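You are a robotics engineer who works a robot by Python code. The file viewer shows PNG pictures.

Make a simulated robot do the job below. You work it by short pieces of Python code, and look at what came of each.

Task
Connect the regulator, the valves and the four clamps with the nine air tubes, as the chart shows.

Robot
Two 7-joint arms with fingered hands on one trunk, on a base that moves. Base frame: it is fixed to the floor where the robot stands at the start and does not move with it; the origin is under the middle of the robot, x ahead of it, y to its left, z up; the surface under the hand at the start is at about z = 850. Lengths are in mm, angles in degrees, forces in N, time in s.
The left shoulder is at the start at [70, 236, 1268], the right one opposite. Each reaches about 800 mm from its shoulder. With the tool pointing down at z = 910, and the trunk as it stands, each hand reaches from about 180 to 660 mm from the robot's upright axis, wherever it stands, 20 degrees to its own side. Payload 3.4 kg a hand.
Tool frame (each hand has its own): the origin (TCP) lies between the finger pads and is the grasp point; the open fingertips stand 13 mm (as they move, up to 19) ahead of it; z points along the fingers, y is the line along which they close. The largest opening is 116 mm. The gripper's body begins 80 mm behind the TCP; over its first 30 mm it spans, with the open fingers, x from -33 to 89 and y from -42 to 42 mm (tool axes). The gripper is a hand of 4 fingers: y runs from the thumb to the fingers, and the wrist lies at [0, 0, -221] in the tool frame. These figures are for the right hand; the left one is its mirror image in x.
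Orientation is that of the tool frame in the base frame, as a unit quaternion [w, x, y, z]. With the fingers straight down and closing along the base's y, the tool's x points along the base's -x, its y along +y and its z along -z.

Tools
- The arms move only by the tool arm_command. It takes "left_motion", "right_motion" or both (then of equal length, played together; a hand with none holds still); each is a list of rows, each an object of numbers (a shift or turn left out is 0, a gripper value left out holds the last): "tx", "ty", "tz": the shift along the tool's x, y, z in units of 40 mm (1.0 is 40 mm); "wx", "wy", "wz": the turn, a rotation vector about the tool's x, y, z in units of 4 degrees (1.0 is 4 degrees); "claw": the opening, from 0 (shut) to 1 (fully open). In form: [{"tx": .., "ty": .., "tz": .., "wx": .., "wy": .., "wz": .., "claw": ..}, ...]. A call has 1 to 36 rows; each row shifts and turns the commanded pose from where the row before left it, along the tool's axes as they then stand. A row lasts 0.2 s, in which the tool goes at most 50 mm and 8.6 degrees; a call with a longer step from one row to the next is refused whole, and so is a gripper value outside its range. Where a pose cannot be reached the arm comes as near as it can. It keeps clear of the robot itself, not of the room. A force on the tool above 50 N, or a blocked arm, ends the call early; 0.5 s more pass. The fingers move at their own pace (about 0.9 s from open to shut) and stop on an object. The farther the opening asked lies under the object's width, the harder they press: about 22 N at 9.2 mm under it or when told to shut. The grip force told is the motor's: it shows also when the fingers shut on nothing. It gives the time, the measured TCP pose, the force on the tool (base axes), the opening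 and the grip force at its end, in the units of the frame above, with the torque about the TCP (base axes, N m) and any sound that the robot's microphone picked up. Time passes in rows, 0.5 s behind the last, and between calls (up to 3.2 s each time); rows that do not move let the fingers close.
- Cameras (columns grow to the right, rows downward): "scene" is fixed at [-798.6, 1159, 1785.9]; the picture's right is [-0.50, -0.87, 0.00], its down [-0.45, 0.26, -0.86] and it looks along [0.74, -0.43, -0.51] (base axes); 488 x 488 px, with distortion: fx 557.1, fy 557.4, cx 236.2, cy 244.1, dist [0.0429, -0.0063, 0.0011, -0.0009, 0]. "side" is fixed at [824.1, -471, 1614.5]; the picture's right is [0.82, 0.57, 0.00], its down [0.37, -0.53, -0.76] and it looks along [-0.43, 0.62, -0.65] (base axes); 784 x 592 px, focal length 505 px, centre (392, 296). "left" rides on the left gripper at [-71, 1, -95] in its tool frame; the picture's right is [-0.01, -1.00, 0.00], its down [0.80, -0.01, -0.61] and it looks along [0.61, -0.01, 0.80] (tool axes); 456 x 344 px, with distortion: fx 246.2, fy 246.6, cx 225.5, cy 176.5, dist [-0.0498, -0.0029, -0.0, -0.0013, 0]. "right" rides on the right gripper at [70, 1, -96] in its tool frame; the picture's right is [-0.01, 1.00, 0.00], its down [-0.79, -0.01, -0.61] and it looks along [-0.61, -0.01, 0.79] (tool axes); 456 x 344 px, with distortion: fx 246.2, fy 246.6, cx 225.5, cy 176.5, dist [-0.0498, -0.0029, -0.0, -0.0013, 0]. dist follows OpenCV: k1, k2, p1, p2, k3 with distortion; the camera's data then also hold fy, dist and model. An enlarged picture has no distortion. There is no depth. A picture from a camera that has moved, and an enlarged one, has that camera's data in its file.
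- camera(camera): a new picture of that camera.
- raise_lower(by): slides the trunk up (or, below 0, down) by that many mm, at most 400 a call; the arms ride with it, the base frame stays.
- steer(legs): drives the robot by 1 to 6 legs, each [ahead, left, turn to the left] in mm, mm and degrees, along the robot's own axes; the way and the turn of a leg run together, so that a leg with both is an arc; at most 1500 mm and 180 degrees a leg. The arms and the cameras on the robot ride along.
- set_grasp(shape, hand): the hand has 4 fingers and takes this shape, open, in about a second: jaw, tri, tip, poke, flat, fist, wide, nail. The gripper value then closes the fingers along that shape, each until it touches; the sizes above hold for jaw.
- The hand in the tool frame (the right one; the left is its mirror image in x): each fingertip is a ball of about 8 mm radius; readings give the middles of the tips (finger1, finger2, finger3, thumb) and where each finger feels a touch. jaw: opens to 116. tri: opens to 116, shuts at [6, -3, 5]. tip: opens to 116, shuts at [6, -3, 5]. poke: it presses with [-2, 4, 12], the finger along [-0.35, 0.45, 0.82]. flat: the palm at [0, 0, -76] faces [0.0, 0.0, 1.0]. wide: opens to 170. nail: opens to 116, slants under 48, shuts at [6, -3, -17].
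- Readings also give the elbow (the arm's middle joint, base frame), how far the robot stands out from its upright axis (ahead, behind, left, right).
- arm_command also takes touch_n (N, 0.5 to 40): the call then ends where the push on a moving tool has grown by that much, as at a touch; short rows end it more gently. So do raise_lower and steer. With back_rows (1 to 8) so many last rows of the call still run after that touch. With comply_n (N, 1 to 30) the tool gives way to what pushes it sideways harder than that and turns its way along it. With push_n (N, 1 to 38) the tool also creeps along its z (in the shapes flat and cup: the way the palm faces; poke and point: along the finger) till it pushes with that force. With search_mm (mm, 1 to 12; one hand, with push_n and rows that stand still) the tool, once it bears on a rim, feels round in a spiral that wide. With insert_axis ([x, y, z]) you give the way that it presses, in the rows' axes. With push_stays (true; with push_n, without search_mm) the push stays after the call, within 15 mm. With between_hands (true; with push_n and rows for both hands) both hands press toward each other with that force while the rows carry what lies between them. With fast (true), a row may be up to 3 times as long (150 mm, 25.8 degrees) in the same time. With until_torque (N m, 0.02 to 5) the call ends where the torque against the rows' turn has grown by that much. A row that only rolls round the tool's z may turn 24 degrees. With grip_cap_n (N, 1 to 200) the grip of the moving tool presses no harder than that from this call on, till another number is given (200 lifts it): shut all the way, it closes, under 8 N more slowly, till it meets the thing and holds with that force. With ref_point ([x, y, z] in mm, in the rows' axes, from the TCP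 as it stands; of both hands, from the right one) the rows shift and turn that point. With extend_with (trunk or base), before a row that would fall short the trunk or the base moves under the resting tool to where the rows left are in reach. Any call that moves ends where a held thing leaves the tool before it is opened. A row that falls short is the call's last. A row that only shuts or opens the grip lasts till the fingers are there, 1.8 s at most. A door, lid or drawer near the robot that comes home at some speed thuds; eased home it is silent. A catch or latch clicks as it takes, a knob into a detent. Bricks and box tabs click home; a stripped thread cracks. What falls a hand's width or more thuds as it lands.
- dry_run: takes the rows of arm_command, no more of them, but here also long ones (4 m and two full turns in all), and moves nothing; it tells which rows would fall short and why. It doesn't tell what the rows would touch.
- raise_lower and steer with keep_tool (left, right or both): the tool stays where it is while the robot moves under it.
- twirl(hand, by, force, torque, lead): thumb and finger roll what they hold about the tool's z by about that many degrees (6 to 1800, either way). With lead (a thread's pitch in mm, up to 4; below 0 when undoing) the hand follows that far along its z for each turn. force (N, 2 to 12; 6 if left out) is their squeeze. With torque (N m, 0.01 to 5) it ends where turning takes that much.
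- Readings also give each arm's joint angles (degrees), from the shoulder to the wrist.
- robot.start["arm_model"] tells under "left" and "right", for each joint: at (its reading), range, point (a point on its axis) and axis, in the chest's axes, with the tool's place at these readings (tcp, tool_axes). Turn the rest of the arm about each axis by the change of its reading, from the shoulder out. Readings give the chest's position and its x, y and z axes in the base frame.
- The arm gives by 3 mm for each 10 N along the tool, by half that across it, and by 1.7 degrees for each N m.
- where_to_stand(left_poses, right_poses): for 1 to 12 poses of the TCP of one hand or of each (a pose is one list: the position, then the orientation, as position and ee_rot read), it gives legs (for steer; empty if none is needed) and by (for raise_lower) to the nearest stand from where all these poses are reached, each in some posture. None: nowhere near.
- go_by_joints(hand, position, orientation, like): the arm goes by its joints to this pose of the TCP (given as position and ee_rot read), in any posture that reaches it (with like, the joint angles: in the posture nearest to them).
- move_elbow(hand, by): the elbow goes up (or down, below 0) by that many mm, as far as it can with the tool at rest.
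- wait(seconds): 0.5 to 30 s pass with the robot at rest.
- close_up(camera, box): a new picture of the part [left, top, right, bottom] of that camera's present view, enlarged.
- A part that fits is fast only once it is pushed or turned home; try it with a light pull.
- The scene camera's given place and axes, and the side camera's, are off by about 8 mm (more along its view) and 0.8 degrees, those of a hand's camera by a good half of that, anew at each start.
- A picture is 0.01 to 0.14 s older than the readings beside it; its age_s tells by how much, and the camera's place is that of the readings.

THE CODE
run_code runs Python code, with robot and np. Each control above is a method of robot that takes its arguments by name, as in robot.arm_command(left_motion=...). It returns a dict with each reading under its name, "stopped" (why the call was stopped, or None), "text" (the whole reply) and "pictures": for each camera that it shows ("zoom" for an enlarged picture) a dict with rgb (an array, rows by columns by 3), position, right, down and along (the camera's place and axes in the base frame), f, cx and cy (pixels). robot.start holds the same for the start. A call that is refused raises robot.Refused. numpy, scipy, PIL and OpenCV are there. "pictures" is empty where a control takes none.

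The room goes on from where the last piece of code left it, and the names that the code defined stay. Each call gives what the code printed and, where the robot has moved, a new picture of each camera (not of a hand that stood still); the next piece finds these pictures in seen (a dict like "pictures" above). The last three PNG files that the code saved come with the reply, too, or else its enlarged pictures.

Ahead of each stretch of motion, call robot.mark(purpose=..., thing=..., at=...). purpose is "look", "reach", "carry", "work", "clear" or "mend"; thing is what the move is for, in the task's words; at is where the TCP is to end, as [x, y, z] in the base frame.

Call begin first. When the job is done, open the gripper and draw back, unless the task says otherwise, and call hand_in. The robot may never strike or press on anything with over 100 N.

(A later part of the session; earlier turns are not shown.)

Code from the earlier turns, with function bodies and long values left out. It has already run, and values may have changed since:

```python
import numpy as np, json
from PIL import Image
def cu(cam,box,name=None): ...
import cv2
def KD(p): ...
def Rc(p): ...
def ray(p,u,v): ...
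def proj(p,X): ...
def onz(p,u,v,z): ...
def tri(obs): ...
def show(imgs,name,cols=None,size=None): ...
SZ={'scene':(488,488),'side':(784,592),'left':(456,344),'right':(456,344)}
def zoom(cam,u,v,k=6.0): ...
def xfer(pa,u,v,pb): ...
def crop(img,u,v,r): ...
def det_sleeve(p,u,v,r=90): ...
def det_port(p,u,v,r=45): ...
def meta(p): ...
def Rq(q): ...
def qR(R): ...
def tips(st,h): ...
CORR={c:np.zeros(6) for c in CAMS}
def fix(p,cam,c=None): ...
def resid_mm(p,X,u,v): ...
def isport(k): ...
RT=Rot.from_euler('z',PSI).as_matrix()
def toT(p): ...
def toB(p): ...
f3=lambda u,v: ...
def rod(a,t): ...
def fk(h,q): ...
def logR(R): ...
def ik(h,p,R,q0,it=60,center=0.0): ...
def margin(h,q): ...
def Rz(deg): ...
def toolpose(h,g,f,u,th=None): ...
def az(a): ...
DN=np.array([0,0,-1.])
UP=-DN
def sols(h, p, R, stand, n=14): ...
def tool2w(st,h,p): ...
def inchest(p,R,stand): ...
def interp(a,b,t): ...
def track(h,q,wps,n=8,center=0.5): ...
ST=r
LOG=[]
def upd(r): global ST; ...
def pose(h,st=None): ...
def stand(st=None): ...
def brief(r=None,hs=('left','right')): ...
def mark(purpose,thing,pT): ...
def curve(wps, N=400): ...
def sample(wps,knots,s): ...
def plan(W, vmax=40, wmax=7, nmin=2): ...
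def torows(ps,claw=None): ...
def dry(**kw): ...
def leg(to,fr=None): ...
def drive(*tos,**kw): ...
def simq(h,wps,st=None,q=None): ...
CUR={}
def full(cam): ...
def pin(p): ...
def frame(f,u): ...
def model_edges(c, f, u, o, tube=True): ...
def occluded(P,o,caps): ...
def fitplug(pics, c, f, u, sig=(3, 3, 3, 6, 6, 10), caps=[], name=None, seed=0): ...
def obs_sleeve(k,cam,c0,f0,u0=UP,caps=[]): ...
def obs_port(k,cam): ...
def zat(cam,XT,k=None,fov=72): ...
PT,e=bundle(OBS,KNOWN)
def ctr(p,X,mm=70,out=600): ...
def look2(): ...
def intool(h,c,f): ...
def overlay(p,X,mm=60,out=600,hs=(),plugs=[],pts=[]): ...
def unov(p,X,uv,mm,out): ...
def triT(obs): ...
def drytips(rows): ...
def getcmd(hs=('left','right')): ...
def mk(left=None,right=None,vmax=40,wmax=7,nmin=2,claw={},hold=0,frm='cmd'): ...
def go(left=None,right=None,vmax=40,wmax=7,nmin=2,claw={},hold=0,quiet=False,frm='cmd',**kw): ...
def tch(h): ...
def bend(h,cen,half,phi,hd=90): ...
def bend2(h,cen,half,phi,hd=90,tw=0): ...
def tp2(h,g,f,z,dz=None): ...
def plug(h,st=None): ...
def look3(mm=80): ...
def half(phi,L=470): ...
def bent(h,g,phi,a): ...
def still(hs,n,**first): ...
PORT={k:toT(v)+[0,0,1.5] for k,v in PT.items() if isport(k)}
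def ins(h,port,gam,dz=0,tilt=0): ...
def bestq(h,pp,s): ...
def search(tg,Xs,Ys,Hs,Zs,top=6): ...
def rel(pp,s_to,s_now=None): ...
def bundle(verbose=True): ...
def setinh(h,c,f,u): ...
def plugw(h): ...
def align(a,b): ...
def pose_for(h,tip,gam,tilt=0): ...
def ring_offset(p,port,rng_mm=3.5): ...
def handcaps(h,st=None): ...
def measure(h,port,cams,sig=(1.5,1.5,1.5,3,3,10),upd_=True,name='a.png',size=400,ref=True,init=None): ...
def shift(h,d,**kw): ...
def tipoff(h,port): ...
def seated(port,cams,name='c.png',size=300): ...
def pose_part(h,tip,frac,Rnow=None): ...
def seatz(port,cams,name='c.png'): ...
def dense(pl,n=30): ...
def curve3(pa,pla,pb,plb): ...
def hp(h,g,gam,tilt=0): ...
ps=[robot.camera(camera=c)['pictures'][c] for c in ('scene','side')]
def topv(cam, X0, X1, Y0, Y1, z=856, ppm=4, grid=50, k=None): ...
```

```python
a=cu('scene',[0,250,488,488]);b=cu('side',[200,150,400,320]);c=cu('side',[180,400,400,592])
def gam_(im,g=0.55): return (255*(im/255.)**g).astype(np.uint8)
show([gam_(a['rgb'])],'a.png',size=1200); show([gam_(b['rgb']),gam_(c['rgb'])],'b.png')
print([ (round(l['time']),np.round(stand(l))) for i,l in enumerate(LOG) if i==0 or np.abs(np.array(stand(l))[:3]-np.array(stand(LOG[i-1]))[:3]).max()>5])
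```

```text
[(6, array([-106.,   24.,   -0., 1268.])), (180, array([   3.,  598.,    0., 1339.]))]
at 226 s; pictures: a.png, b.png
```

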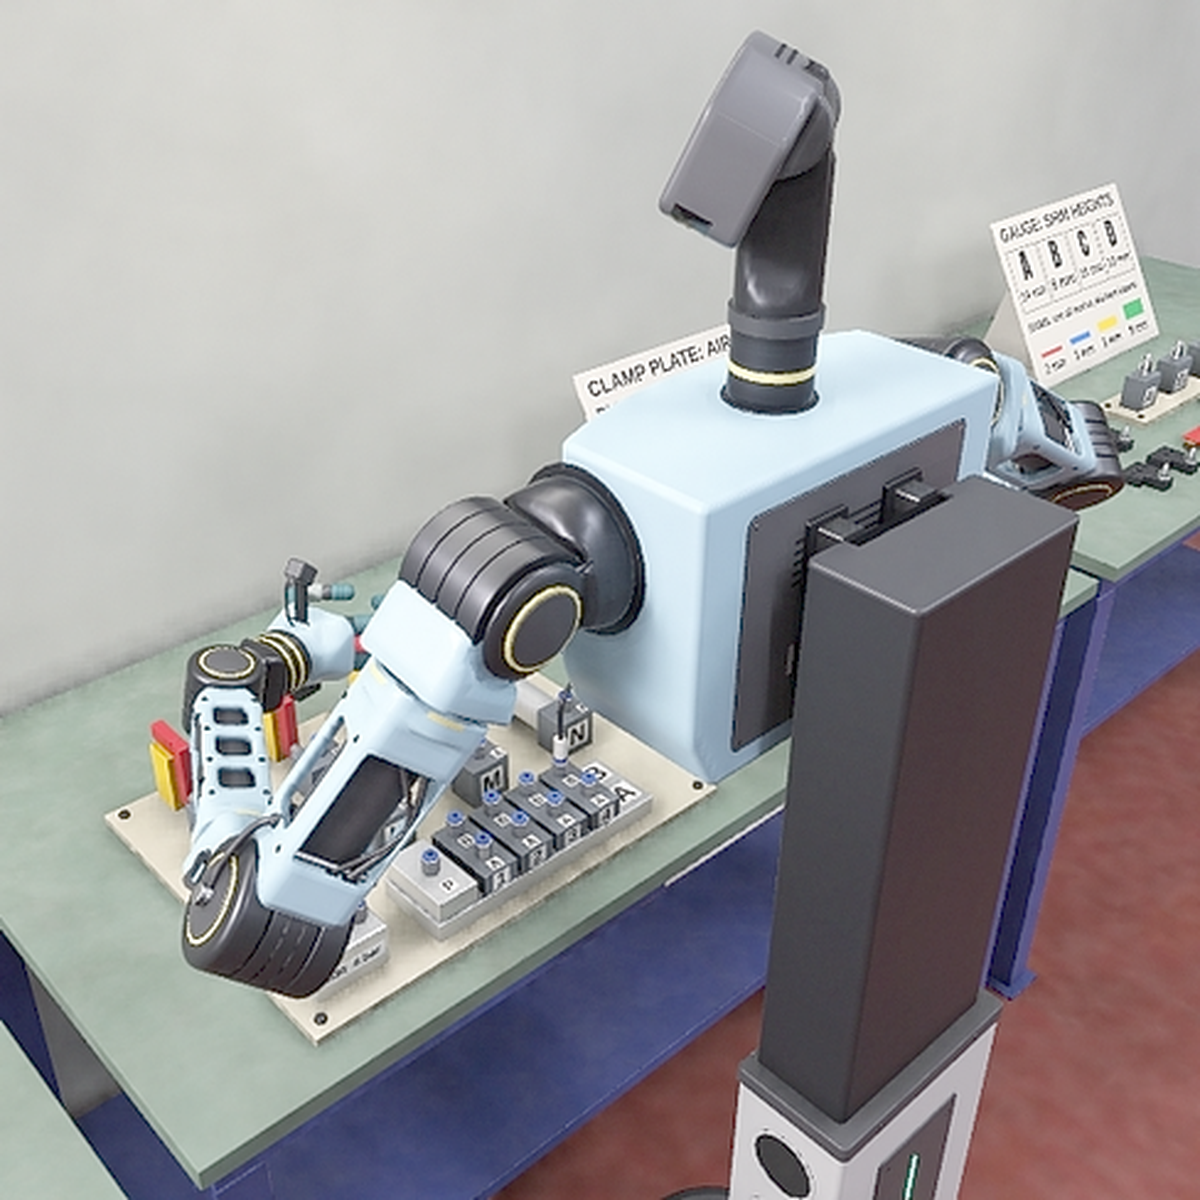

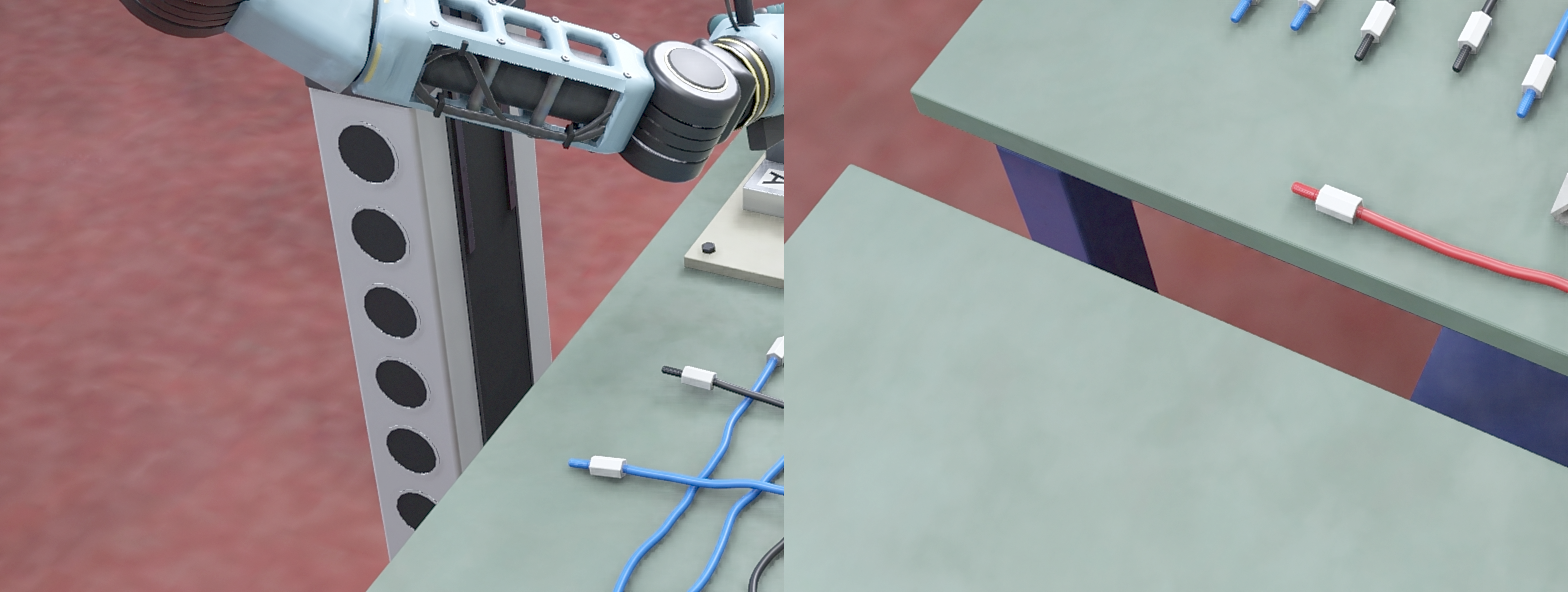

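```python
A=fix(a,'scene');C=fix(c,'side'); s=a['rgb'].shape[1]/1200
def plane(p,q1,q2):
    o,d1=ray(p,*q1);_,d2=ray(p,*q2); n=np.cross(d1,d2); n/=np.linalg.norm(n); return n,n@o
n1,k1=plane(A,(400*s,1188*s),(760*s,992*s)); n2,k2=plane(C,(1443-784,328),(1412-784,402))
for Y in (-200,300,800):
    ny=RT[:,1]; print(toT(np.linalg.solve(np.array([n1,n2,ny]),[k1,k2,Y])).round(0))
print('right leg foot',toT(onz(A,1008*s,990*s,0)).round(0), 'left leg top',[toT(onz(A,255*s,1175*s,z)).round(0) for z in (820,760)])
# chart corner
d=cu('side',[545,205,610,265],'a.png'); e=cu('scene',[220,290,270,340],'b.png')
```

```text
[ 374. -200.  141.]
[382. 300. 245.]
[389. 800. 348.]
right leg foot [ 213. -373.    0.] left leg top [array([ 175., 1011.,  820.]), array([218., 993., 760.])]
at 226 s; pictures: a.png, b.png
```

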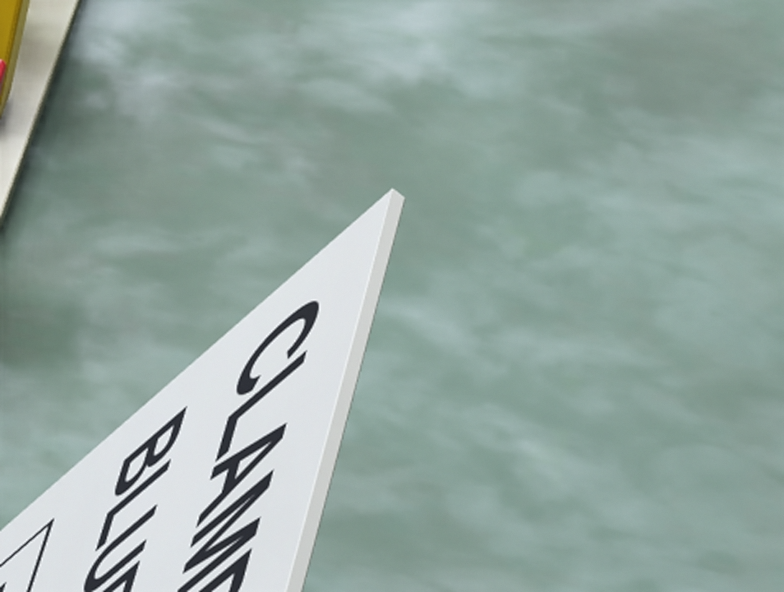

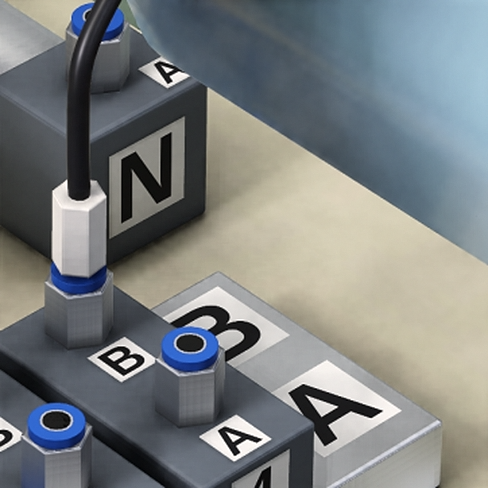

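```python
e=cu('scene',[215,140,265,190],'b.png')
```

```text
at 226 s; pictures: b.png
```

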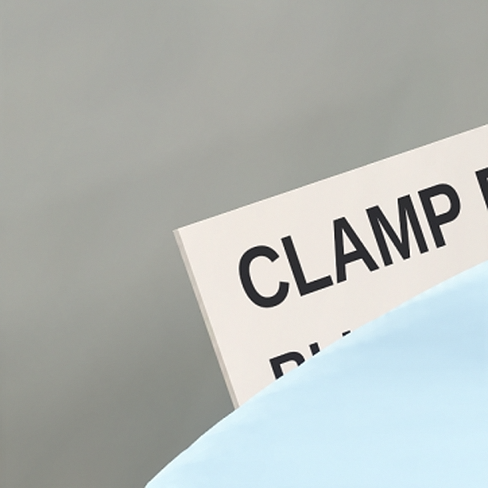

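```python
X,res=tri([(fix(d,'side'),393,188),(fix(e,'scene'),177,228)]); print(toT(X),res)
DZH={'left':-15.5,'right':-15.5}
CH_TOP=toT(X); CH_BOT=np.array([556,CH_TOP[1],852.])
def segd(P,a,b):
    t=np.clip(((P-a)@(b-a))/((b-a)@(b-a)),0,1); return np.linalg.norm(P-a-np.outer(t,b-a),axis=1)
def armpts(h,q,s):
    p,R,Ps,As=fk(h,q); T=lambda x:Rz(s[2])@x+[s[0],s[1],s[3]]; return np.array([T(x) for x in Ps]),T(p)
def pickp(h,g,a,tilt=0):
    f=az(a); return tp2(h,np.array(g,float),f,rod(f,np.radians(tilt))@DN)
tl=pickp('left',(749,224,857),10,-10); tr=pickp('right',(280,166,857),186)
print(tl[1][:,2])
out=[]
for X0,Y0,H in [(90,200,0),(100,150,0),(70,200,-10),(50,200,-20),(50,280,-20),(20,280,-30),(20,350,-35),(10,400,-45)]:
  for Z in (1200,1260,1320):
    s=(X0,Y0,H,Z); L=[]
    for h,pp in (('left',tl),('right',tr)):
        q,e,Ps=ik(h,*inchest(*pp,s),[35,60,-75,120,50,-75,58],it=60,center=1); P,_=armpts(h,q,s)
        fa=np.linspace(P[3],P[5],30); L.append((round(e),round(margin(h,q)),q.round().tolist(),P[3].round().tolist(),round(segd(fa,CH_BOT,CH_TOP).min())))
    print(s,L)
```

```text
[ 708.41  186.53 1114.54] [0.02918798629175404, 0.029187986291986018]
[ 0.03 -0.17 -0.98]
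(90, 200, 0, 1200) [(133, 0, [79.0, -23.0, -75.0, 2.0, 84.0, -67.0, -81.0], [395.0, 302.0, 1161.0], 25), (0, 0, [21.0, 22.0, -72.0, 133.0, 30.0, -115.0, 169.0], [260.0, -115.0, 957.0], 329)]
(90, 200, 0, 1260) [(81, 0, [69.0, -19.0, -91.0, 2.0, 98.0, -68.0, -69.0], [391.0, 320.0, 1171.0], 56), (0, 6, [-3.0, 17.0, -59.0, 125.0, 7.0, -109.0, 146.0], [159.0, -93.0, 990.0], 329)]
(90, 200, 0, 1320) [(208, 0, [64.0, -23.0, -85.0, 2.0, 102.0, -64.0, -92.0], [374.0, 301.0, 1217.0], 55), (0, 17, [-7.0, 16.0, -57.0, 115.0, 3.0, -98.0, 142.0], [138.0, -91.0, 1051.0], 329)]
(100, 150, 0, 1200) [(9, 1, [75.0, -11.0, -70.0, 3.0, 75.0, -72.0, -68.0], [424.0, 305.0, 1142.0], 75), (4, 0, [23.0, 12.0, -76.0, 125.0, 28.0, -115.0, 172.0], [279.0, -119.0, 951.0], 326)]
(100, 150, 0, 1260) [(64, 5, [70.0, -13.0, -76.0, 7.0, 82.0, -65.0, -72.0], [414.0, 296.0, 1176.0], 36), (0, 5, [-5.0, 6.0, -62.0, 118.0, -2.0, -110.0, 145.0], [157.0, -90.0, 985.0], 329)]
(100, 150, 0, 1320) [(104, 38, [69.0, 15.0, -102.0, 53.0, 100.0, -56.0, -45.0], [418.0, 429.0, 1217.0], 96), (0, 16, [-9.0, 6.0, -59.0, 108.0, -4.0, -99.0, 143.0], [142.0, -93.0, 1046.0], 329)]
(70, 200, -10, 1200) [(8, 2, [75.0, -5.0, -68.0, 4.0, 75.0, -72.0, -64.0], [428.0, 325.0, 1142.0], 77), (0, 0, [25.0, 13.0, -72.0, 123.0, 31.0, -115.0, 159.0], [210.0, -104.0, 957.0], 329)]
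(70, 200, -10, 1260) [(85, 0, [71.0, -11.0, -76.0, 2.0, 85.0, -62.0, -71.0], [410.0, 298.0, 1180.0], 23), (0, 7, [10.0, 12.0, -66.0, 116.0, 15.0, -108.0, 145.0], [148.0, -88.0, 993.0], 329)]
(70, 200, -10, 1320) [(199, 39, [71.0, 38.0, -108.0, 84.0, 95.0, -46.0, -25.0], [416.0, 524.0, 1236.0], 163), (0, 17, [4.0, 11.0, -64.0, 107.0, 9.0, -98.0, 139.0], [121.0, -79.0, 1048.0], 329)]
(50, 200, -20, 1200) [(0, 34, [69.0, 22.0, -68.0, 36.0, 76.0, -75.0, -51.0], [454.0, 387.0, 1115.0], 81), (0, 3, [32.0, 5.0, -76.0, 113.0, 35.0, -112.0, 152.0], [177.0, -96.0, 971.0], 329)]
(50, 200, -20, 1260) [(4, 6, [68.0, 9.0, -64.0, 8.0, 75.0, -66.0, -65.0], [442.0, 323.0, 1169.0], 77), (0, 9, [20.0, 5.0, -73.0, 106.0, 22.0, -106.0, 142.0], [130.0, -79.0, 1005.0], 329)]
(50, 200, -20, 1320) [(36, 34, [60.0, 23.0, -82.0, 36.0, 84.0, -56.0, -50.0], [437.0, 394.0, 1194.0], 79), (0, 18, [13.0, 4.0, -70.0, 96.0, 14.0, -97.0, 135.0], [102.0, -65.0, 1055.0], 329)]
(50, 280, -20, 1200) [(15, 23, [71.0, 10.0, -70.0, 25.0, 75.0, -73.0, -48.0], [447.0, 407.0, 1122.0], 79), (0, 8, [37.0, 22.0, -74.0, 122.0, 44.0, -107.0, 150.0], [161.0, -95.0, 994.0], 329)]
(50, 280, -20, 1260) [(68, 0, [70.0, -6.0, -77.0, 2.0, 87.0, -65.0, -64.0], [415.0, 339.0, 1174.0], 44), (0, 13, [24.0, 21.0, -71.0, 115.0, 31.0, -102.0, 140.0], [119.0, -74.0, 1022.0], 329)]
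(50, 280, -20, 1320) [(52, 3, [63.0, -2.0, -8.0, 5.0, 15.0, -62.0, -61.0], [429.0, 375.0, 1222.0], 85), (0, 21, [16.0, 19.0, -68.0, 106.0, 22.0, -94.0, 133.0], [91.0, -55.0, 1066.0], 329)]
(20, 280, -30, 1200) [(0, 9, [73.0, 15.0, -63.0, 11.0, 74.0, -72.0, -57.0], [446.0, 358.0, 1134.0], 79), (0, 12, [46.0, 10.0, -79.0, 108.0, 48.0, -103.0, 142.0], [124.0, -76.0, 1013.0], 329)]
(20, 280, -30, 1260) [(29, 33, [64.0, 27.0, -73.0, 35.0, 80.0, -66.0, -45.0], [447.0, 418.0, 1155.0], 79), (0, 16, [34.0, 9.0, -76.0, 101.0, 36.0, -99.0, 134.0], [90.0, -52.0, 1036.0], 329)]
(20, 280, -30, 1320) [(150, 55, [60.0, 46.0, -92.0, 71.0, 88.0, -52.0, -26.0], [441.0, 512.0, 1214.0], 133), (0, 23, [26.0, 7.0, -73.0, 91.0, 27.0, -92.0, 127.0], [66.0, -29.0, 1076.0], 329)]
(20, 350, -35, 1200) [(8, 2, [75.0, 11.0, -64.0, 4.0, 74.0, -70.0, -55.0], [443.0, 370.0, 1142.0], 80), (0, 16, [51.0, 16.0, -79.0, 107.0, 54.0, -99.0, 133.0], [85.0, -47.0, 1034.0], 329)]
(20, 350, -35, 1260) [(84, 0, [71.0, 5.0, -72.0, 2.0, 86.0, -63.0, -62.0], [422.0, 348.0, 1180.0], 34), (0, 20, [40.0, 15.0, -76.0, 100.0, 42.0, -95.0, 126.0], [60.0, -21.0, 1055.0], 329)]
(20, 350, -35, 1320) [(189, 0, [65.0, -1.0, -84.0, 2.0, 106.0, -63.0, -72.0], [395.0, 335.0, 1208.0], 50), (0, 26, [31.0, 12.0, -74.0, 91.0, 34.0, -89.0, 120.0], [43.0, 5.0, 1091.0], 329)]
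(10, 400, -45, 1200) [(2, 9, [72.0, 22.0, -61.0, 11.0, 73.0, -71.0, -49.0], [459.0, 394.0, 1134.0], 81), (0, 20, [56.0, 10.0, -81.0, 95.0, 57.0, -95.0, 120.0], [40.0, 8.0, 1051.0], 329)]
(10, 400, -45, 1260) [(129, 0, [71.0, 9.0, -67.0, 2.0, 84.0, -63.0, -63.0], [422.0, 343.0, 1185.0], 22), (0, 23, [46.0, 8.0, -79.0, 88.0, 47.0, -92.0, 114.0], [25.0, 34.0, 1074.0], 329)]
(10, 400, -45, 1320) [(54, 6, [62.0, 20.0, -78.0, 8.0, 96.0, -59.0, -53.0], [437.0, 396.0, 1200.0], 91), (0, 28, [39.0, 5.0, -77.0, 78.0, 39.0, -85.0, 108.0], [17.0, 62.0, 1109.0], 329)]
at 226 s; pictures: none, as the robot has not moved
```

```python
QP=np.array([35,60,-75,120,50,-75,58.])
def q0(h,q): return np.array(q,float)
def evalseq(h,wps,s,q=QP,show_=True):
    q,e,Ps=ik(h,*inchest(*wps[0],s),q,it=60,center=1); ms=[margin(h,q) if e<1 else -e]; qs=[q]
    if len(wps)>1:
        m,q2,_=track(h,q,[inchest(*w,s) for w in wps],n=8); ms.append(m); qs+=q2
    return round(min(ms)),qs
tr=pickp('right',(280,166.3,857),186); tr2=pickp('right',(235,215,1110),172); tl=pickp('left',(545,225,859),0)
out=[]
for X0 in (-80,-40,0):
 for Y0 in (250,330,410,490):
  for H in (-15,-25,-35,-45):
   for Z in (1280,1340):
    s=(X0,Y0,H,Z); m1,q1=evalseq('right',[tr,tr2],s); m2,q2=evalseq('left',[tl],s); out.append((min(m1,m2),s,m1,m2,q1,q2))
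out.sort(key=lambda o:-o[0])
for o in out[:14]: print(o[1],o[2],o[3],[q.round().tolist() for q in o[4]+o[5]])
```

```text
(-80, 410, -45, 1280) 10 41 [[52.0, -12.0, -77.0, 51.0, 48.0, -82.0, 100.0], [80.0, -3.0, -75.0, 88.0, 79.0, -105.0, 141.0], [58.0, 34.0, -73.0, 54.0, 70.0, -74.0, -26.0]]
(-40, 490, -45, 1280) 10 36 [[51.0, 4.0, -74.0, 64.0, 50.0, -84.0, 96.0], [80.0, 14.0, -74.0, 98.0, 82.0, -105.0, 135.0], [62.0, 17.0, -73.0, 38.0, 67.0, -74.0, -24.0]]
(0, 490, -45, 1280) 10 40 [[48.0, 13.0, -75.0, 78.0, 50.0, -86.0, 101.0], [80.0, 21.0, -74.0, 109.0, 85.0, -105.0, 140.0], [59.0, 23.0, -75.0, 54.0, 66.0, -75.0, -14.0]]
(-40, 410, -45, 1280) 9 41 [[48.0, -2.0, -77.0, 69.0, 46.0, -86.0, 106.0], [79.0, 3.0, -75.0, 100.0, 81.0, -106.0, 147.0], [56.0, 38.0, -74.0, 67.0, 68.0, -74.0, -17.0]]
(0, 490, -35, 1280) 9 17 [[44.0, 27.0, -71.0, 91.0, 50.0, -86.0, 108.0], [77.0, 34.0, -71.0, 120.0, 86.0, -106.0, 146.0], [64.0, -5.0, -74.0, 19.0, 64.0, -72.0, -30.0]]
(-80, 410, -35, 1280) 8 18 [[49.0, 4.0, -73.0, 69.0, 47.0, -86.0, 109.0], [78.0, 10.0, -72.0, 99.0, 80.0, -107.0, 149.0], [65.0, 6.0, -72.0, 20.0, 68.0, -71.0, -41.0]]
(0, 490, -45, 1340) 8 34 [[43.0, 8.0, -73.0, 67.0, 44.0, -79.0, 95.0], [65.0, 20.0, -71.0, 110.0, 71.0, -107.0, 136.0], [55.0, 13.0, -74.0, 36.0, 64.0, -67.0, -22.0]]
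(-40, 410, -35, 1280) 7 40 [[45.0, 12.0, -74.0, 82.0, 46.0, -88.0, 113.0], [77.0, 15.0, -72.0, 110.0, 83.0, -108.0, 154.0], [61.0, 18.0, -76.0, 48.0, 66.0, -75.0, -25.0]]
(0, 410, -45, 1280) 7 40 [[45.0, 6.0, -77.0, 82.0, 45.0, -89.0, 110.0], [78.0, 9.0, -74.0, 111.0, 84.0, -107.0, 152.0], [54.0, 41.0, -76.0, 78.0, 66.0, -75.0, -9.0]]
(-80, 330, -35, 1280) 6 41 [[46.0, -5.0, -76.0, 67.0, 43.0, -87.0, 116.0], [76.0, -3.0, -73.0, 95.0, 77.0, -109.0, 157.0], [58.0, 32.0, -75.0, 57.0, 69.0, -74.0, -31.0]]
(-40, 330, -45, 1280) 6 44 [[44.0, -10.0, -80.0, 68.0, 42.0, -88.0, 114.0], [77.0, -10.0, -75.0, 96.0, 78.0, -108.0, 156.0], [50.0, 54.0, -73.0, 83.0, 69.0, -71.0, -16.0]]
(-40, 410, -45, 1340) 6 48 [[42.0, -7.0, -76.0, 56.0, 41.0, -78.0, 100.0], [64.0, 3.0, -73.0, 100.0, 66.0, -109.0, 142.0], [52.0, 31.0, -74.0, 54.0, 66.0, -67.0, -22.0]]
(0, 410, -35, 1280) 6 39 [[41.0, 19.0, -74.0, 93.0, 45.0, -90.0, 117.0], [76.0, 20.0, -72.0, 120.0, 85.0, -108.0, 160.0], [59.0, 23.0, -78.0, 62.0, 65.0, -76.0, -16.0]]
(-80, 250, -35, 1280) 5 43 [[44.0, -17.0, -78.0, 59.0, 40.0, -87.0, 121.0], [74.0, -18.0, -73.0, 86.0, 73.0, -110.0, 162.0], [54.0, 47.0, -74.0, 72.0, 71.0, -72.0, -31.0]]
at 226 s; pictures: none, as the robot has not moved
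```

```python
def insg(h,port,gam,dz=0,tilt=0,up=31):
    return hp(h,PORT[port]+[0,0,up+dz],gam,tilt)
for gl,gr in [(100,180),(100,200),(110,170),(90,180)]:
    print(gl,gr); o=search([('left',insg('left','MA',gl,0,5)),('right',insg('right','A4',gr,0,5,15))],[-160,-110,-60,-10],[600,680,760,840],[0,-15,-30],[1280,1340],top=4)
```

```text
100 180
44 (-160, 760, -30, 1280) [([8.0, 30.0, -19.0, 87.0, 118.0, -35.0, -1.0], [130.0, 1010.0, 1044.0]), ([12.0, 21.0, -62.0, 99.0, 114.0, 30.0, -1.0], [-198.0, 420.0, 1025.0])]
44 (-160, 840, -30, 1280) [([18.0, 21.0, -27.0, 78.0, 114.0, -30.0, 1.0], [151.0, 1030.0, 1042.0]), ([8.0, 26.0, -48.0, 99.0, 114.0, 17.0, 1.0], [-223.0, 487.0, 1029.0])]
40 (-110, 680, -30, 1280) [([-13.0, 36.0, -7.0, 102.0, 124.0, -37.0, -5.0], [124.0, 999.0, 1058.0]), ([3.0, 17.0, -67.0, 103.0, 106.0, 37.0, -5.0], [-176.0, 382.0, 1011.0])]
39 (-160, 680, -15, 1280) [([18.0, 24.0, -26.0, 77.0, 117.0, -47.0, -2.0], [93.0, 957.0, 1047.0]), ([-3.0, 18.0, -53.0, 105.0, 104.0, 39.0, -4.0], [-170.0, 374.0, 1012.0])]
100 200
46 (-160, 760, -30, 1280) [([8.0, 30.0, -19.0, 87.0, 118.0, -35.0, -1.0], [130.0, 1010.0, 1044.0]), ([10.0, 24.0, -50.0, 96.0, 105.0, -2.0, 7.0], [-209.0, 411.0, 1028.0])]
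44 (-160, 840, -30, 1280) [([18.0, 21.0, -27.0, 78.0, 114.0, -30.0, 1.0], [151.0, 1030.0, 1042.0]), ([7.0, 23.0, -34.0, 93.0, 111.0, -18.0, 1.0], [-221.0, 492.0, 1027.0])]
42 (-160, 600, -15, 1280) [([12.0, 31.0, -18.0, 79.0, 121.0, -55.0, -4.0], [75.0, 917.0, 1053.0]), ([10.0, 21.0, -66.0, 102.0, 112.0, 30.0, -2.0], [-119.0, 266.0, 1022.0])]
42 (-110, 840, -30, 1280) [([12.0, 25.0, -32.0, 89.0, 112.0, -22.0, 4.0], [184.0, 1058.0, 1038.0]), ([-3.0, 29.0, -30.0, 102.0, 113.0, -18.0, -2.0], [-220.0, 492.0, 1032.0])]
110 170
45 (-160, 840, -30, 1280) [([16.0, 23.0, -32.0, 84.0, 111.0, -13.0, 6.0], [143.0, 1043.0, 1039.0]), ([8.0, 22.0, -51.0, 99.0, 114.0, 30.0, -1.0], [-215.0, 502.0, 1023.0])]
39 (-160, 760, -30, 1280) [([3.0, 30.0, -21.0, 94.0, 116.0, -20.0, 2.0], [116.0, 1021.0, 1042.0]), ([11.0, 16.0, -63.0, 97.0, 111.0, 42.0, -2.0], [-191.0, 446.0, 1017.0])]
38 (-110, 760, -30, 1280) [([-3.0, 33.0, -24.0, 103.0, 116.0, -12.0, 2.0], [146.0, 1045.0, 1045.0]), ([-4.0, 18.0, -55.0, 106.0, 104.0, 36.0, -5.0], [-202.0, 466.0, 1012.0])]
37 (-160, 760, -15, 1280) [([21.0, 17.0, -35.0, 78.0, 110.0, -26.0, 3.0], [94.0, 999.0, 1039.0]), ([-11.0, 17.0, -40.0, 107.0, 102.0, 38.0, -4.0], [-199.0, 461.0, 1013.0])]
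90 180
44 (-160, 760, -30, 1280) [([14.0, 29.0, -19.0, 78.0, 120.0, -49.0, -3.0], [151.0, 993.0, 1050.0]), ([12.0, 21.0, -62.0, 99.0, 114.0, 30.0, -1.0], [-198.0, 420.0, 1025.0])]
42 (-160, 840, -30, 1280) [([24.0, 19.0, -26.0, 68.0, 116.0, -45.0, -3.0], [168.0, 1013.0, 1052.0]), ([8.0, 26.0, -48.0, 99.0, 114.0, 17.0, 1.0], [-223.0, 487.0, 1029.0])]
39 (-160, 680, -15, 1280) [([26.0, 22.0, -27.0, 66.0, 118.0, -61.0, -6.0], [120.0, 940.0, 1059.0]), ([-3.0, 18.0, -53.0, 105.0, 104.0, 39.0, -4.0], [-170.0, 374.0, 1012.0])]
38 (-110, 680, -30, 1280) [([-7.0, 37.0, -8.0, 95.0, 126.0, -50.0, -6.0], [149.0, 988.0, 1059.0]), ([3.0, 17.0, -67.0, 103.0, 106.0, 37.0, -5.0], [-176.0, 382.0, 1011.0])]
at 226 s; pictures: none, as the robot has not moved
```

```python
tr=pickp('right',(280,166.3,857),186); tr2=bent('right',(115,215,990),8,182); tl=pickp('left',(545,225,859),0)
out=[]
for X0 in (-90,-50,-10):
 for Y0 in (330,390,450,510):
  for H in (-30,-38,-45):
   for Z in (1290,1340):
    s=(X0,Y0,H,Z); m1,q1=evalseq('right',[tr,tr2],s); m2,q2=evalseq('left',[tl],s); out.append((min(m1,m2),s,m1,m2,q1,q2))
out.sort(key=lambda o:-o[0])
for o in out[:12]: print(o[1],o[2],o[3],[q.round().tolist() for q in o[4]+o[5]], 'wheel X',round(o[1][0]+(Rz(o[1][2])@[137,255,0])[0]+100))
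```

```text
(-50, 450, -45, 1340) 16 30 [[46.0, -7.0, -74.0, 49.0, 44.0, -76.0, 94.0], [39.0, 31.0, -76.0, 127.0, 42.0, -96.0, 127.0], [56.0, 18.0, -73.0, 32.0, 67.0, -66.0, -31.0]] wheel X 327
(-50, 450, -45, 1290) 13 42 [[50.0, -2.0, -75.0, 61.0, 48.0, -83.0, 99.0], [50.0, 31.0, -77.0, 131.0, 52.0, -99.0, 134.0], [58.0, 27.0, -74.0, 50.0, 68.0, -73.0, -23.0]] wheel X 327
(-50, 390, -38, 1340) 12 39 [[41.0, -0.0, -74.0, 63.0, 39.0, -80.0, 107.0], [31.0, 27.0, -76.0, 131.0, 32.0, -103.0, 137.0], [55.0, 20.0, -74.0, 41.0, 66.0, -67.0, -31.0]] wheel X 315
(-50, 390, -45, 1340) 12 48 [[43.0, -11.0, -76.0, 51.0, 40.0, -77.0, 101.0], [35.0, 21.0, -80.0, 126.0, 35.0, -102.0, 134.0], [51.0, 35.0, -74.0, 56.0, 67.0, -67.0, -23.0]] wheel X 327
(-90, 390, -38, 1290) 11 34 [[49.0, -5.0, -75.0, 58.0, 46.0, -83.0, 106.0], [48.0, 22.0, -78.0, 127.0, 48.0, -104.0, 144.0], [61.0, 19.0, -73.0, 36.0, 69.0, -72.0, -37.0]] wheel X 275
(-50, 390, -45, 1290) 11 42 [[47.0, -7.0, -77.0, 63.0, 44.0, -85.0, 106.0], [47.0, 20.0, -81.0, 131.0, 47.0, -104.0, 142.0], [54.0, 41.0, -74.0, 67.0, 68.0, -73.0, -19.0]] wheel X 327
(-10, 390, -45, 1340) 10 48 [[38.0, -1.0, -76.0, 68.0, 37.0, -82.0, 106.0], [30.0, 27.0, -79.0, 134.0, 30.0, -103.0, 133.0], [49.0, 38.0, -75.0, 68.0, 64.0, -67.0, -14.0]] wheel X 367
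(-90, 450, -45, 1290) 9 24 [[54.0, -14.0, -75.0, 40.0, 50.0, -78.0, 92.0], [53.0, 25.0, -77.0, 122.0, 54.0, -98.0, 132.0], [62.0, 17.0, -71.0, 26.0, 69.0, -71.0, -37.0]] wheel X 287
(-10, 450, -45, 1340) 9 47 [[41.0, 4.0, -74.0, 66.0, 41.0, -80.0, 99.0], [34.0, 38.0, -75.0, 135.0, 38.0, -96.0, 127.0], [53.0, 24.0, -75.0, 51.0, 64.0, -68.0, -18.0]] wheel X 367
(-50, 390, -38, 1290) 8 41 [[45.0, 3.0, -75.0, 73.0, 44.0, -87.0, 111.0], [43.0, 26.0, -78.0, 136.0, 45.0, -106.0, 146.0], [58.0, 27.0, -75.0, 55.0, 67.0, -74.0, -24.0]] wheel X 315
(-90, 330, -38, 1290) 7 43 [[47.0, -12.0, -77.0, 56.0, 43.0, -83.0, 112.0], [45.0, 10.0, -81.0, 124.0, 43.0, -108.0, 150.0], [57.0, 35.0, -74.0, 56.0, 70.0, -72.0, -32.0]] wheel X 275
(-50, 330, -38, 1340) 7 48 [[38.0, -7.0, -76.0, 61.0, 36.0, -81.0, 112.0], [26.0, 16.0, -80.0, 127.0, 25.0, -108.0, 140.0], [51.0, 34.0, -75.0, 59.0, 66.0, -67.0, -27.0]] wheel X 315
at 226 s; pictures: none, as the robot has not moved
```

```python
S1=(-45,410,-40)
Lw=[bent('left',(490,790,1110),50,85),rel(pickp('left',(535,330,1105),3),S1)]
Rw=[bent('right',(295,420,1010),70,265),pickp('right',(330,330,1000),232)]
print(Lw[-1][0]); d=dry(left=Lw,right=Rw)
print(simq('left',[pose('left')]+Lw), simq('right',[pose('right')]+Rw))
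d=dry(right=Rw+[rel(pickp('right',(280,166,900),186),S1),rel(tr,S1),rel(tr2,S1)],left=Lw+[Lw[-1],Lw[-1],rel(tl,S1)])
```

```text
[ 484.25  896.78 1089.5 ]
19 rows; every row is in reach
left fingertips at the last pose, as now bent (base frame): [[277.0, 955.0, 1108.0], [299.0, 986.0, 1108.0], [266.0, 1009.0, 1108.0], [246.0, 977.0, 1108.0]]
right fingertips at the last pose, as now bent (base frame): [[282.0, 421.0, 1001.0], [265.0, 387.0, 1001.0], [230.0, 403.0, 1001.0], [246.0, 438.0, 1001.0]]
(19, [array([ 40.,  47., -32.,  89., 104., -86.,  20.]), array([ 68.,  59., -67.,  99.,  80., -95., -10.])]) (10, [array([-34.,  57.,   0., 119., 122., -57.,  -6.]), array([ 13.,  61., -35., 129.,  56., -94.,  88.])])
35 rows; every row is in reach
left fingertips at the last pose, as now bent (base frame): [[365.0, 901.0, 861.0], [389.0, 931.0, 861.0], [357.0, 955.0, 861.0], [335.0, 924.0, 861.0]]
right fingertips at the last pose, as now bent (base frame): [[159.0, 613.0, 996.0], [137.0, 582.0, 991.0], [105.0, 604.0, 991.0], [127.0, 635.0, 996.0]]
at 226 s; pictures: scene, side
```

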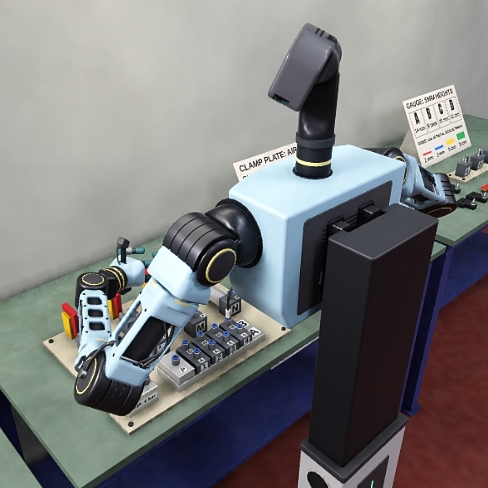

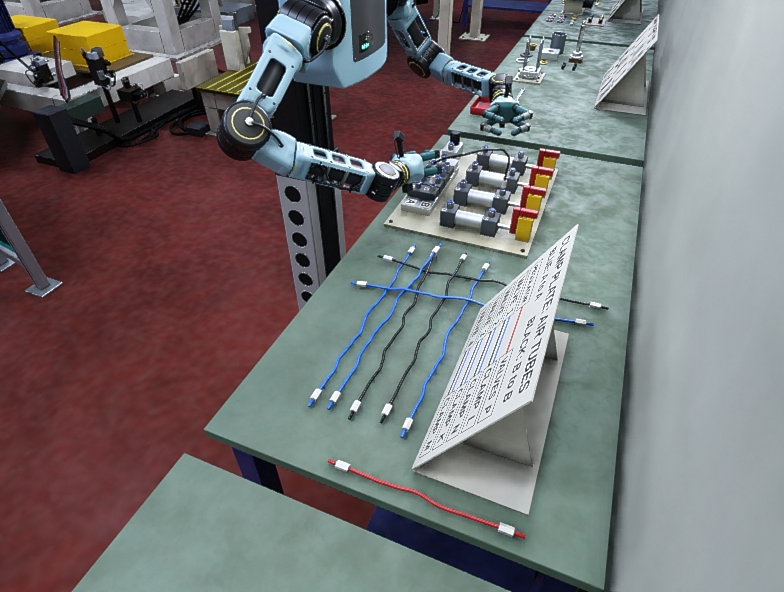

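```python
mark('reach','blue air tube (top one, lying crosswise)',tr[0])
Rw=[bent('right',(295,415,1010),70,265),pickp('right',(320,310,1000),232)]
r=go(left=Lw,right=Rw)
if not r['stopped']: r=drive(S1)
```

```text
t 230.8 stand [   2.9  597.6    0.1 1339.2] stopped: None []
  left g [ 499.   909.9 1104.1] f [0.731, 0.682, 0.0] u [ 0.  0. -1.] F [0.1 0.3 0.1] T [ 0.    0.01 -0.03] w 23.6 0.1 q [  57.   56.  -53.  100.   73. -101.  -11.]
  right g [319.9 308.8 999.4] f [-0.617, -0.787, 0.003] u [-0. -0. -1.] F [-0.2  0.1  0.1] T [ 0.01 -0.02 -0.02] w 23.0 0.0 q [-53. 119.  19. 131.  78. -51. 102.]
t 233.6 stand [ -47.8  411.7  -40.  1338.4] stopped: None []
  left g [ 533.1  324.6 1104.2] f [0.999, 0.049, 0.0] u [ 0.  0. -1.] F [-1.   1.4 -0.7] T [ 0.01 -0.    0.  ] w 23.6 0.1 q [  57.   56.  -52.  100.   74. -101.  -11.]
  right g [  9.3 -18.  998.9] f [-0.979, -0.203, 0.0] u [-0. -0. -1.] F [-0.3  0.4  0.8] T [ 0.01 -0.    0.01] w 23.0 0.0 q [-53. 119.  19. 131.  78. -51. 102.]
at 234 s; pictures: scene, right, left, side
```

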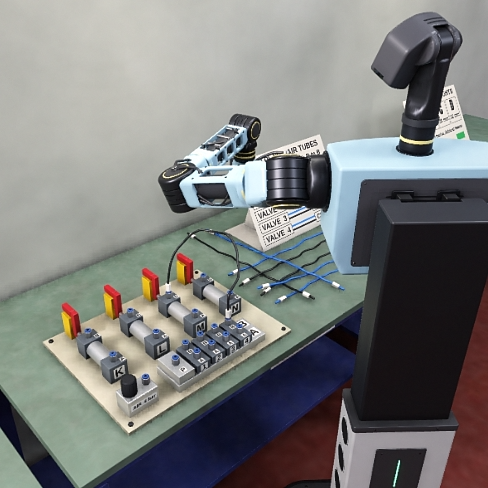

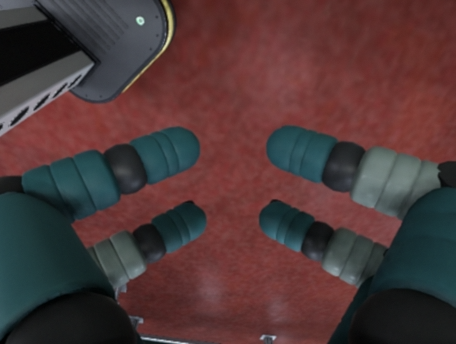

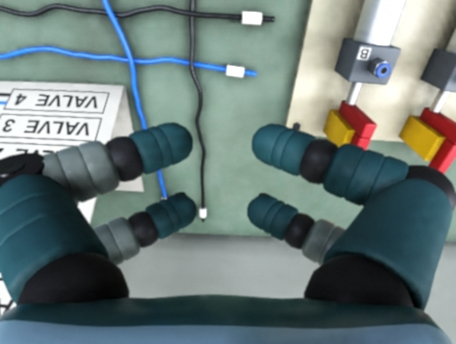

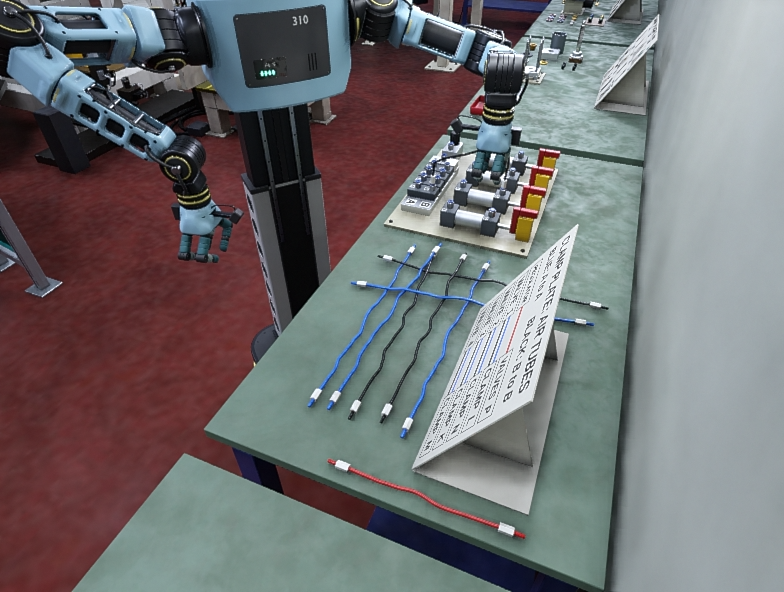

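```python
Rw=[pickp('right',(200,120,950),188),pickp('right',(280,166.3,885),186)]
d=dry(right=Rw+[tr,pickp('right',(275,167,880),186),tr2])
if 'short' not in d['text']:
    r=go(right=Rw,vmax=45)
    full('right');full('side');full('scene')
    c0=np.array([277,166,856.3]); pics=[zat(c,c0,fov=110) for c in ('right','side','scene')]; pics=[p for p in pics if p]
    cc,ff,uu,ti=fitplug(pics,c0,az(188),UP,sig=(3,1,3,3,5,15),caps=handcaps('right')); print(cc.round(1),ff.round(3))
    show([overlay(p,cc+[15,0,0],110,500,plugs=[(cc,ff,uu)]) for p in pics],'a.png')
```

```text
18 rows; right hand would fall short: row 4, 5, 6, 7, 8, 9, 10, 11, 14, 15, 16, 17, 18 (row 4: joint 1, 2 at its end (1 is at the shoulder); short by 10.0 mm and 0.0 degrees; another posture of the arm reaches the last pose; with extend_with the robot looks for a place from which the rows are in reach)
right fingertips at the last pose, as now bent (base frame): [[105.0, 226.0, 997.0], [69.0, 216.0, 992.0], [59.0, 254.0, 992.0], [95.0, 264.0, 997.0]]
at 234 s; pictures: scene, side
```

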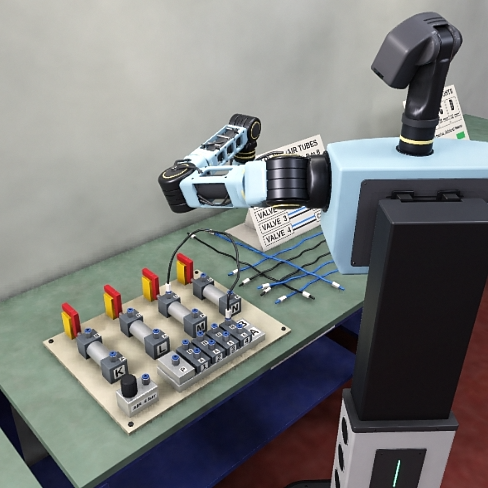

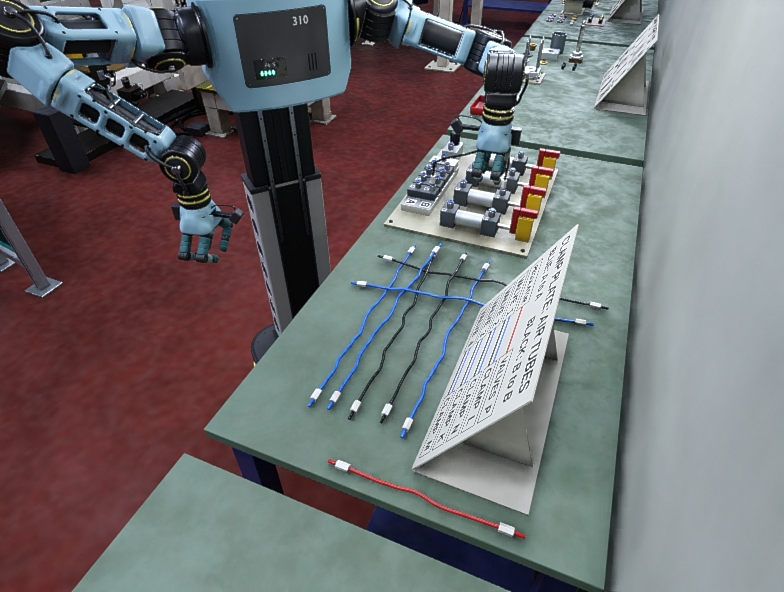

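```python
def jpath(h,pp,like,n=10):
    s=stand(); q1,e,_=ik(h,*inchest(*pp,s),like,it=60,center=1); qa=np.array(ST[h+'_joint angles']); print('goal q',q1.round(),round(e,1))
    for t in np.linspace(0,1,n):
        P,p=armpts(h,qa+(q1-qa)*t,s); print(round(t,2),'tcp',p.round(),'wrist',P[5].round(),'elbow',P[3].round())
    return q1
pre=pickp('right',(278,166,925),186); q1=jpath('right',pre,[46,0,-74,65,44,-80,100])
```

```text
goal q [ 50.   5. -78.  75.  50. -87. 111.] 0.0
0.0 tcp [ 24. -11. 985.] wrist [  22.  -10. 1206.] elbow [-203.  -76. 1400.]
0.11 tcp [ -9. -85. 982.] wrist [ -12.  -68. 1202.] elbow [-261.  -62. 1379.]
0.22 tcp [ -41. -118.  960.] wrist [ -44. -102. 1181.] elbow [-300.  -44. 1337.]
0.33 tcp [ -49. -114.  922.] wrist [ -57. -113. 1143.] elbow [-314.  -26. 1282.]
0.44 tcp [-25. -83. 879.] wrist [ -38. -105. 1099.] elbow [-301.  -13. 1223.]
0.56 tcp [ 30. -34. 847.] wrist [  13.  -79. 1063.] elbow [-261.   -2. 1172.]
0.67 tcp [103.  24. 835.] wrist [  88.  -37. 1048.] elbow [-200.    5. 1137.]
0.78 tcp [177.  82. 845.] wrist [ 170.   20. 1058.] elbow [-127.   15. 1125.]
0.89 tcp [242. 132. 872.] wrist [ 243.   90. 1089.] elbow [ -51.   29. 1135.]
1.0 tcp [297. 168. 909.] wrist [ 297.  168. 1131.] elbow [  18.   51. 1166.]
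at 234 s; pictures: none, as the robot has not moved
```

```python
pre=pickp('right',(240,150,1000),186); q1=jpath('right',pre,[46,10,-74,85,44,-90,115])
```

```text
goal q [ 59.  17. -80.  96.  61. -93. 120.] 0.0
0.0 tcp [ 24. -11. 985.] wrist [  22.  -10. 1206.] elbow [-203.  -76. 1400.]
0.11 tcp [ -7. -70. 988.] wrist [  -8.  -57. 1209.] elbow [-257.  -62. 1385.]
0.22 tcp [-29. -93. 976.] wrist [ -33.  -84. 1197.] elbow [-295.  -47. 1349.]
0.33 tcp [-28. -87. 953.] wrist [ -39.  -93. 1174.] elbow [-310.  -34. 1300.]
0.44 tcp [  1. -59. 928.] wrist [ -18.  -86. 1147.] elbow [-299.  -25. 1247.]
0.56 tcp [ 53. -17. 914.] wrist [  29.  -66. 1128.] elbow [-264.  -22. 1201.]
0.67 tcp [115.  32. 915.] wrist [  93.  -31. 1126.] elbow [-209.  -23. 1170.]
0.78 tcp [174.  81. 931.] wrist [ 161.   18. 1143.] elbow [-141.  -23. 1160.]
0.89 tcp [222. 124. 956.] wrist [ 219.   81. 1173.] elbow [ -70.  -18. 1172.]
1.0 tcp [259. 152. 984.] wrist [ 259.  152. 1206.] elbow [  -3.   -4. 1205.]
at 234 s; pictures: none, as the robot has not moved
```

```python
def gbj(h,pp,like):
    r=upd(robot.go_by_joints(hand=h,position=[float(x) for x in toB(pp[0])],orientation=[float(x) for x in qR(RT@pp[1])],like=[float(x) for x in like])); brief(r,[h]); return r
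r=gbj('right',pre,q1)
Rw=[pickp('right',(280,166.3,885),186)]
d=dry(right=Rw+[tr,pickp('right',(275,167,880),186),tr2])
if 'short' not in d['text'] and not r['stopped']:
    r=go(right=Rw,vmax=45)
    full('right');full('side');full('scene')
    c0=np.array([277,166,856.3]); pics=[zat(c,c0,fov=110) for c in ('right','side','scene')]; pics=[p for p in pics if p]
    cc,ff,uu,ti=fitplug(pics,c0,az(188),UP,sig=(3,1,3,3,5,15),caps=handcaps('right')); print(cc.round(1),ff.round(3))
    show([overlay(p,cc+[15,0,0],110,500,plugs=[(cc,ff,uu)]) for p in pics],'a.png')
```

```text
t 236.8 stand [ -47.8  411.7  -40.  1338.2] stopped: None []
  right g [240.2 149.1 999.9] f [-0.995, -0.104, 0.003] u [-0. -0. -1.] F [-0.3 -0.1 -0.7] T [0.   0.   0.01] w 23.0 0.1 q [ 60.  18. -81.  98.  62. -93. 121.]
12 rows; every row is in reach
right fingertips at the last pose, as now bent (base frame): [[105.0, 226.0, 998.0], [68.0, 217.0, 992.0], [58.0, 254.0, 992.0], [95.0, 264.0, 998.0]]
t 238.4 stand [ -47.8  411.7  -40.  1338. ] stopped: None []
  right g [279.2 166.1 885.7] f [-0.995, -0.104, 0.004] u [-0. -0. -1.] F [-0.2  0.6 -0.5] T [0.02 0.02 0.02] w 23.0 0.1 q [ 53.   4. -87.  70.  55. -78. 113.]
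[280.  164.1 856.8] [-0.99 -0.1  -0.08]
at 238 s; pictures: scene, right, side, a.png
```

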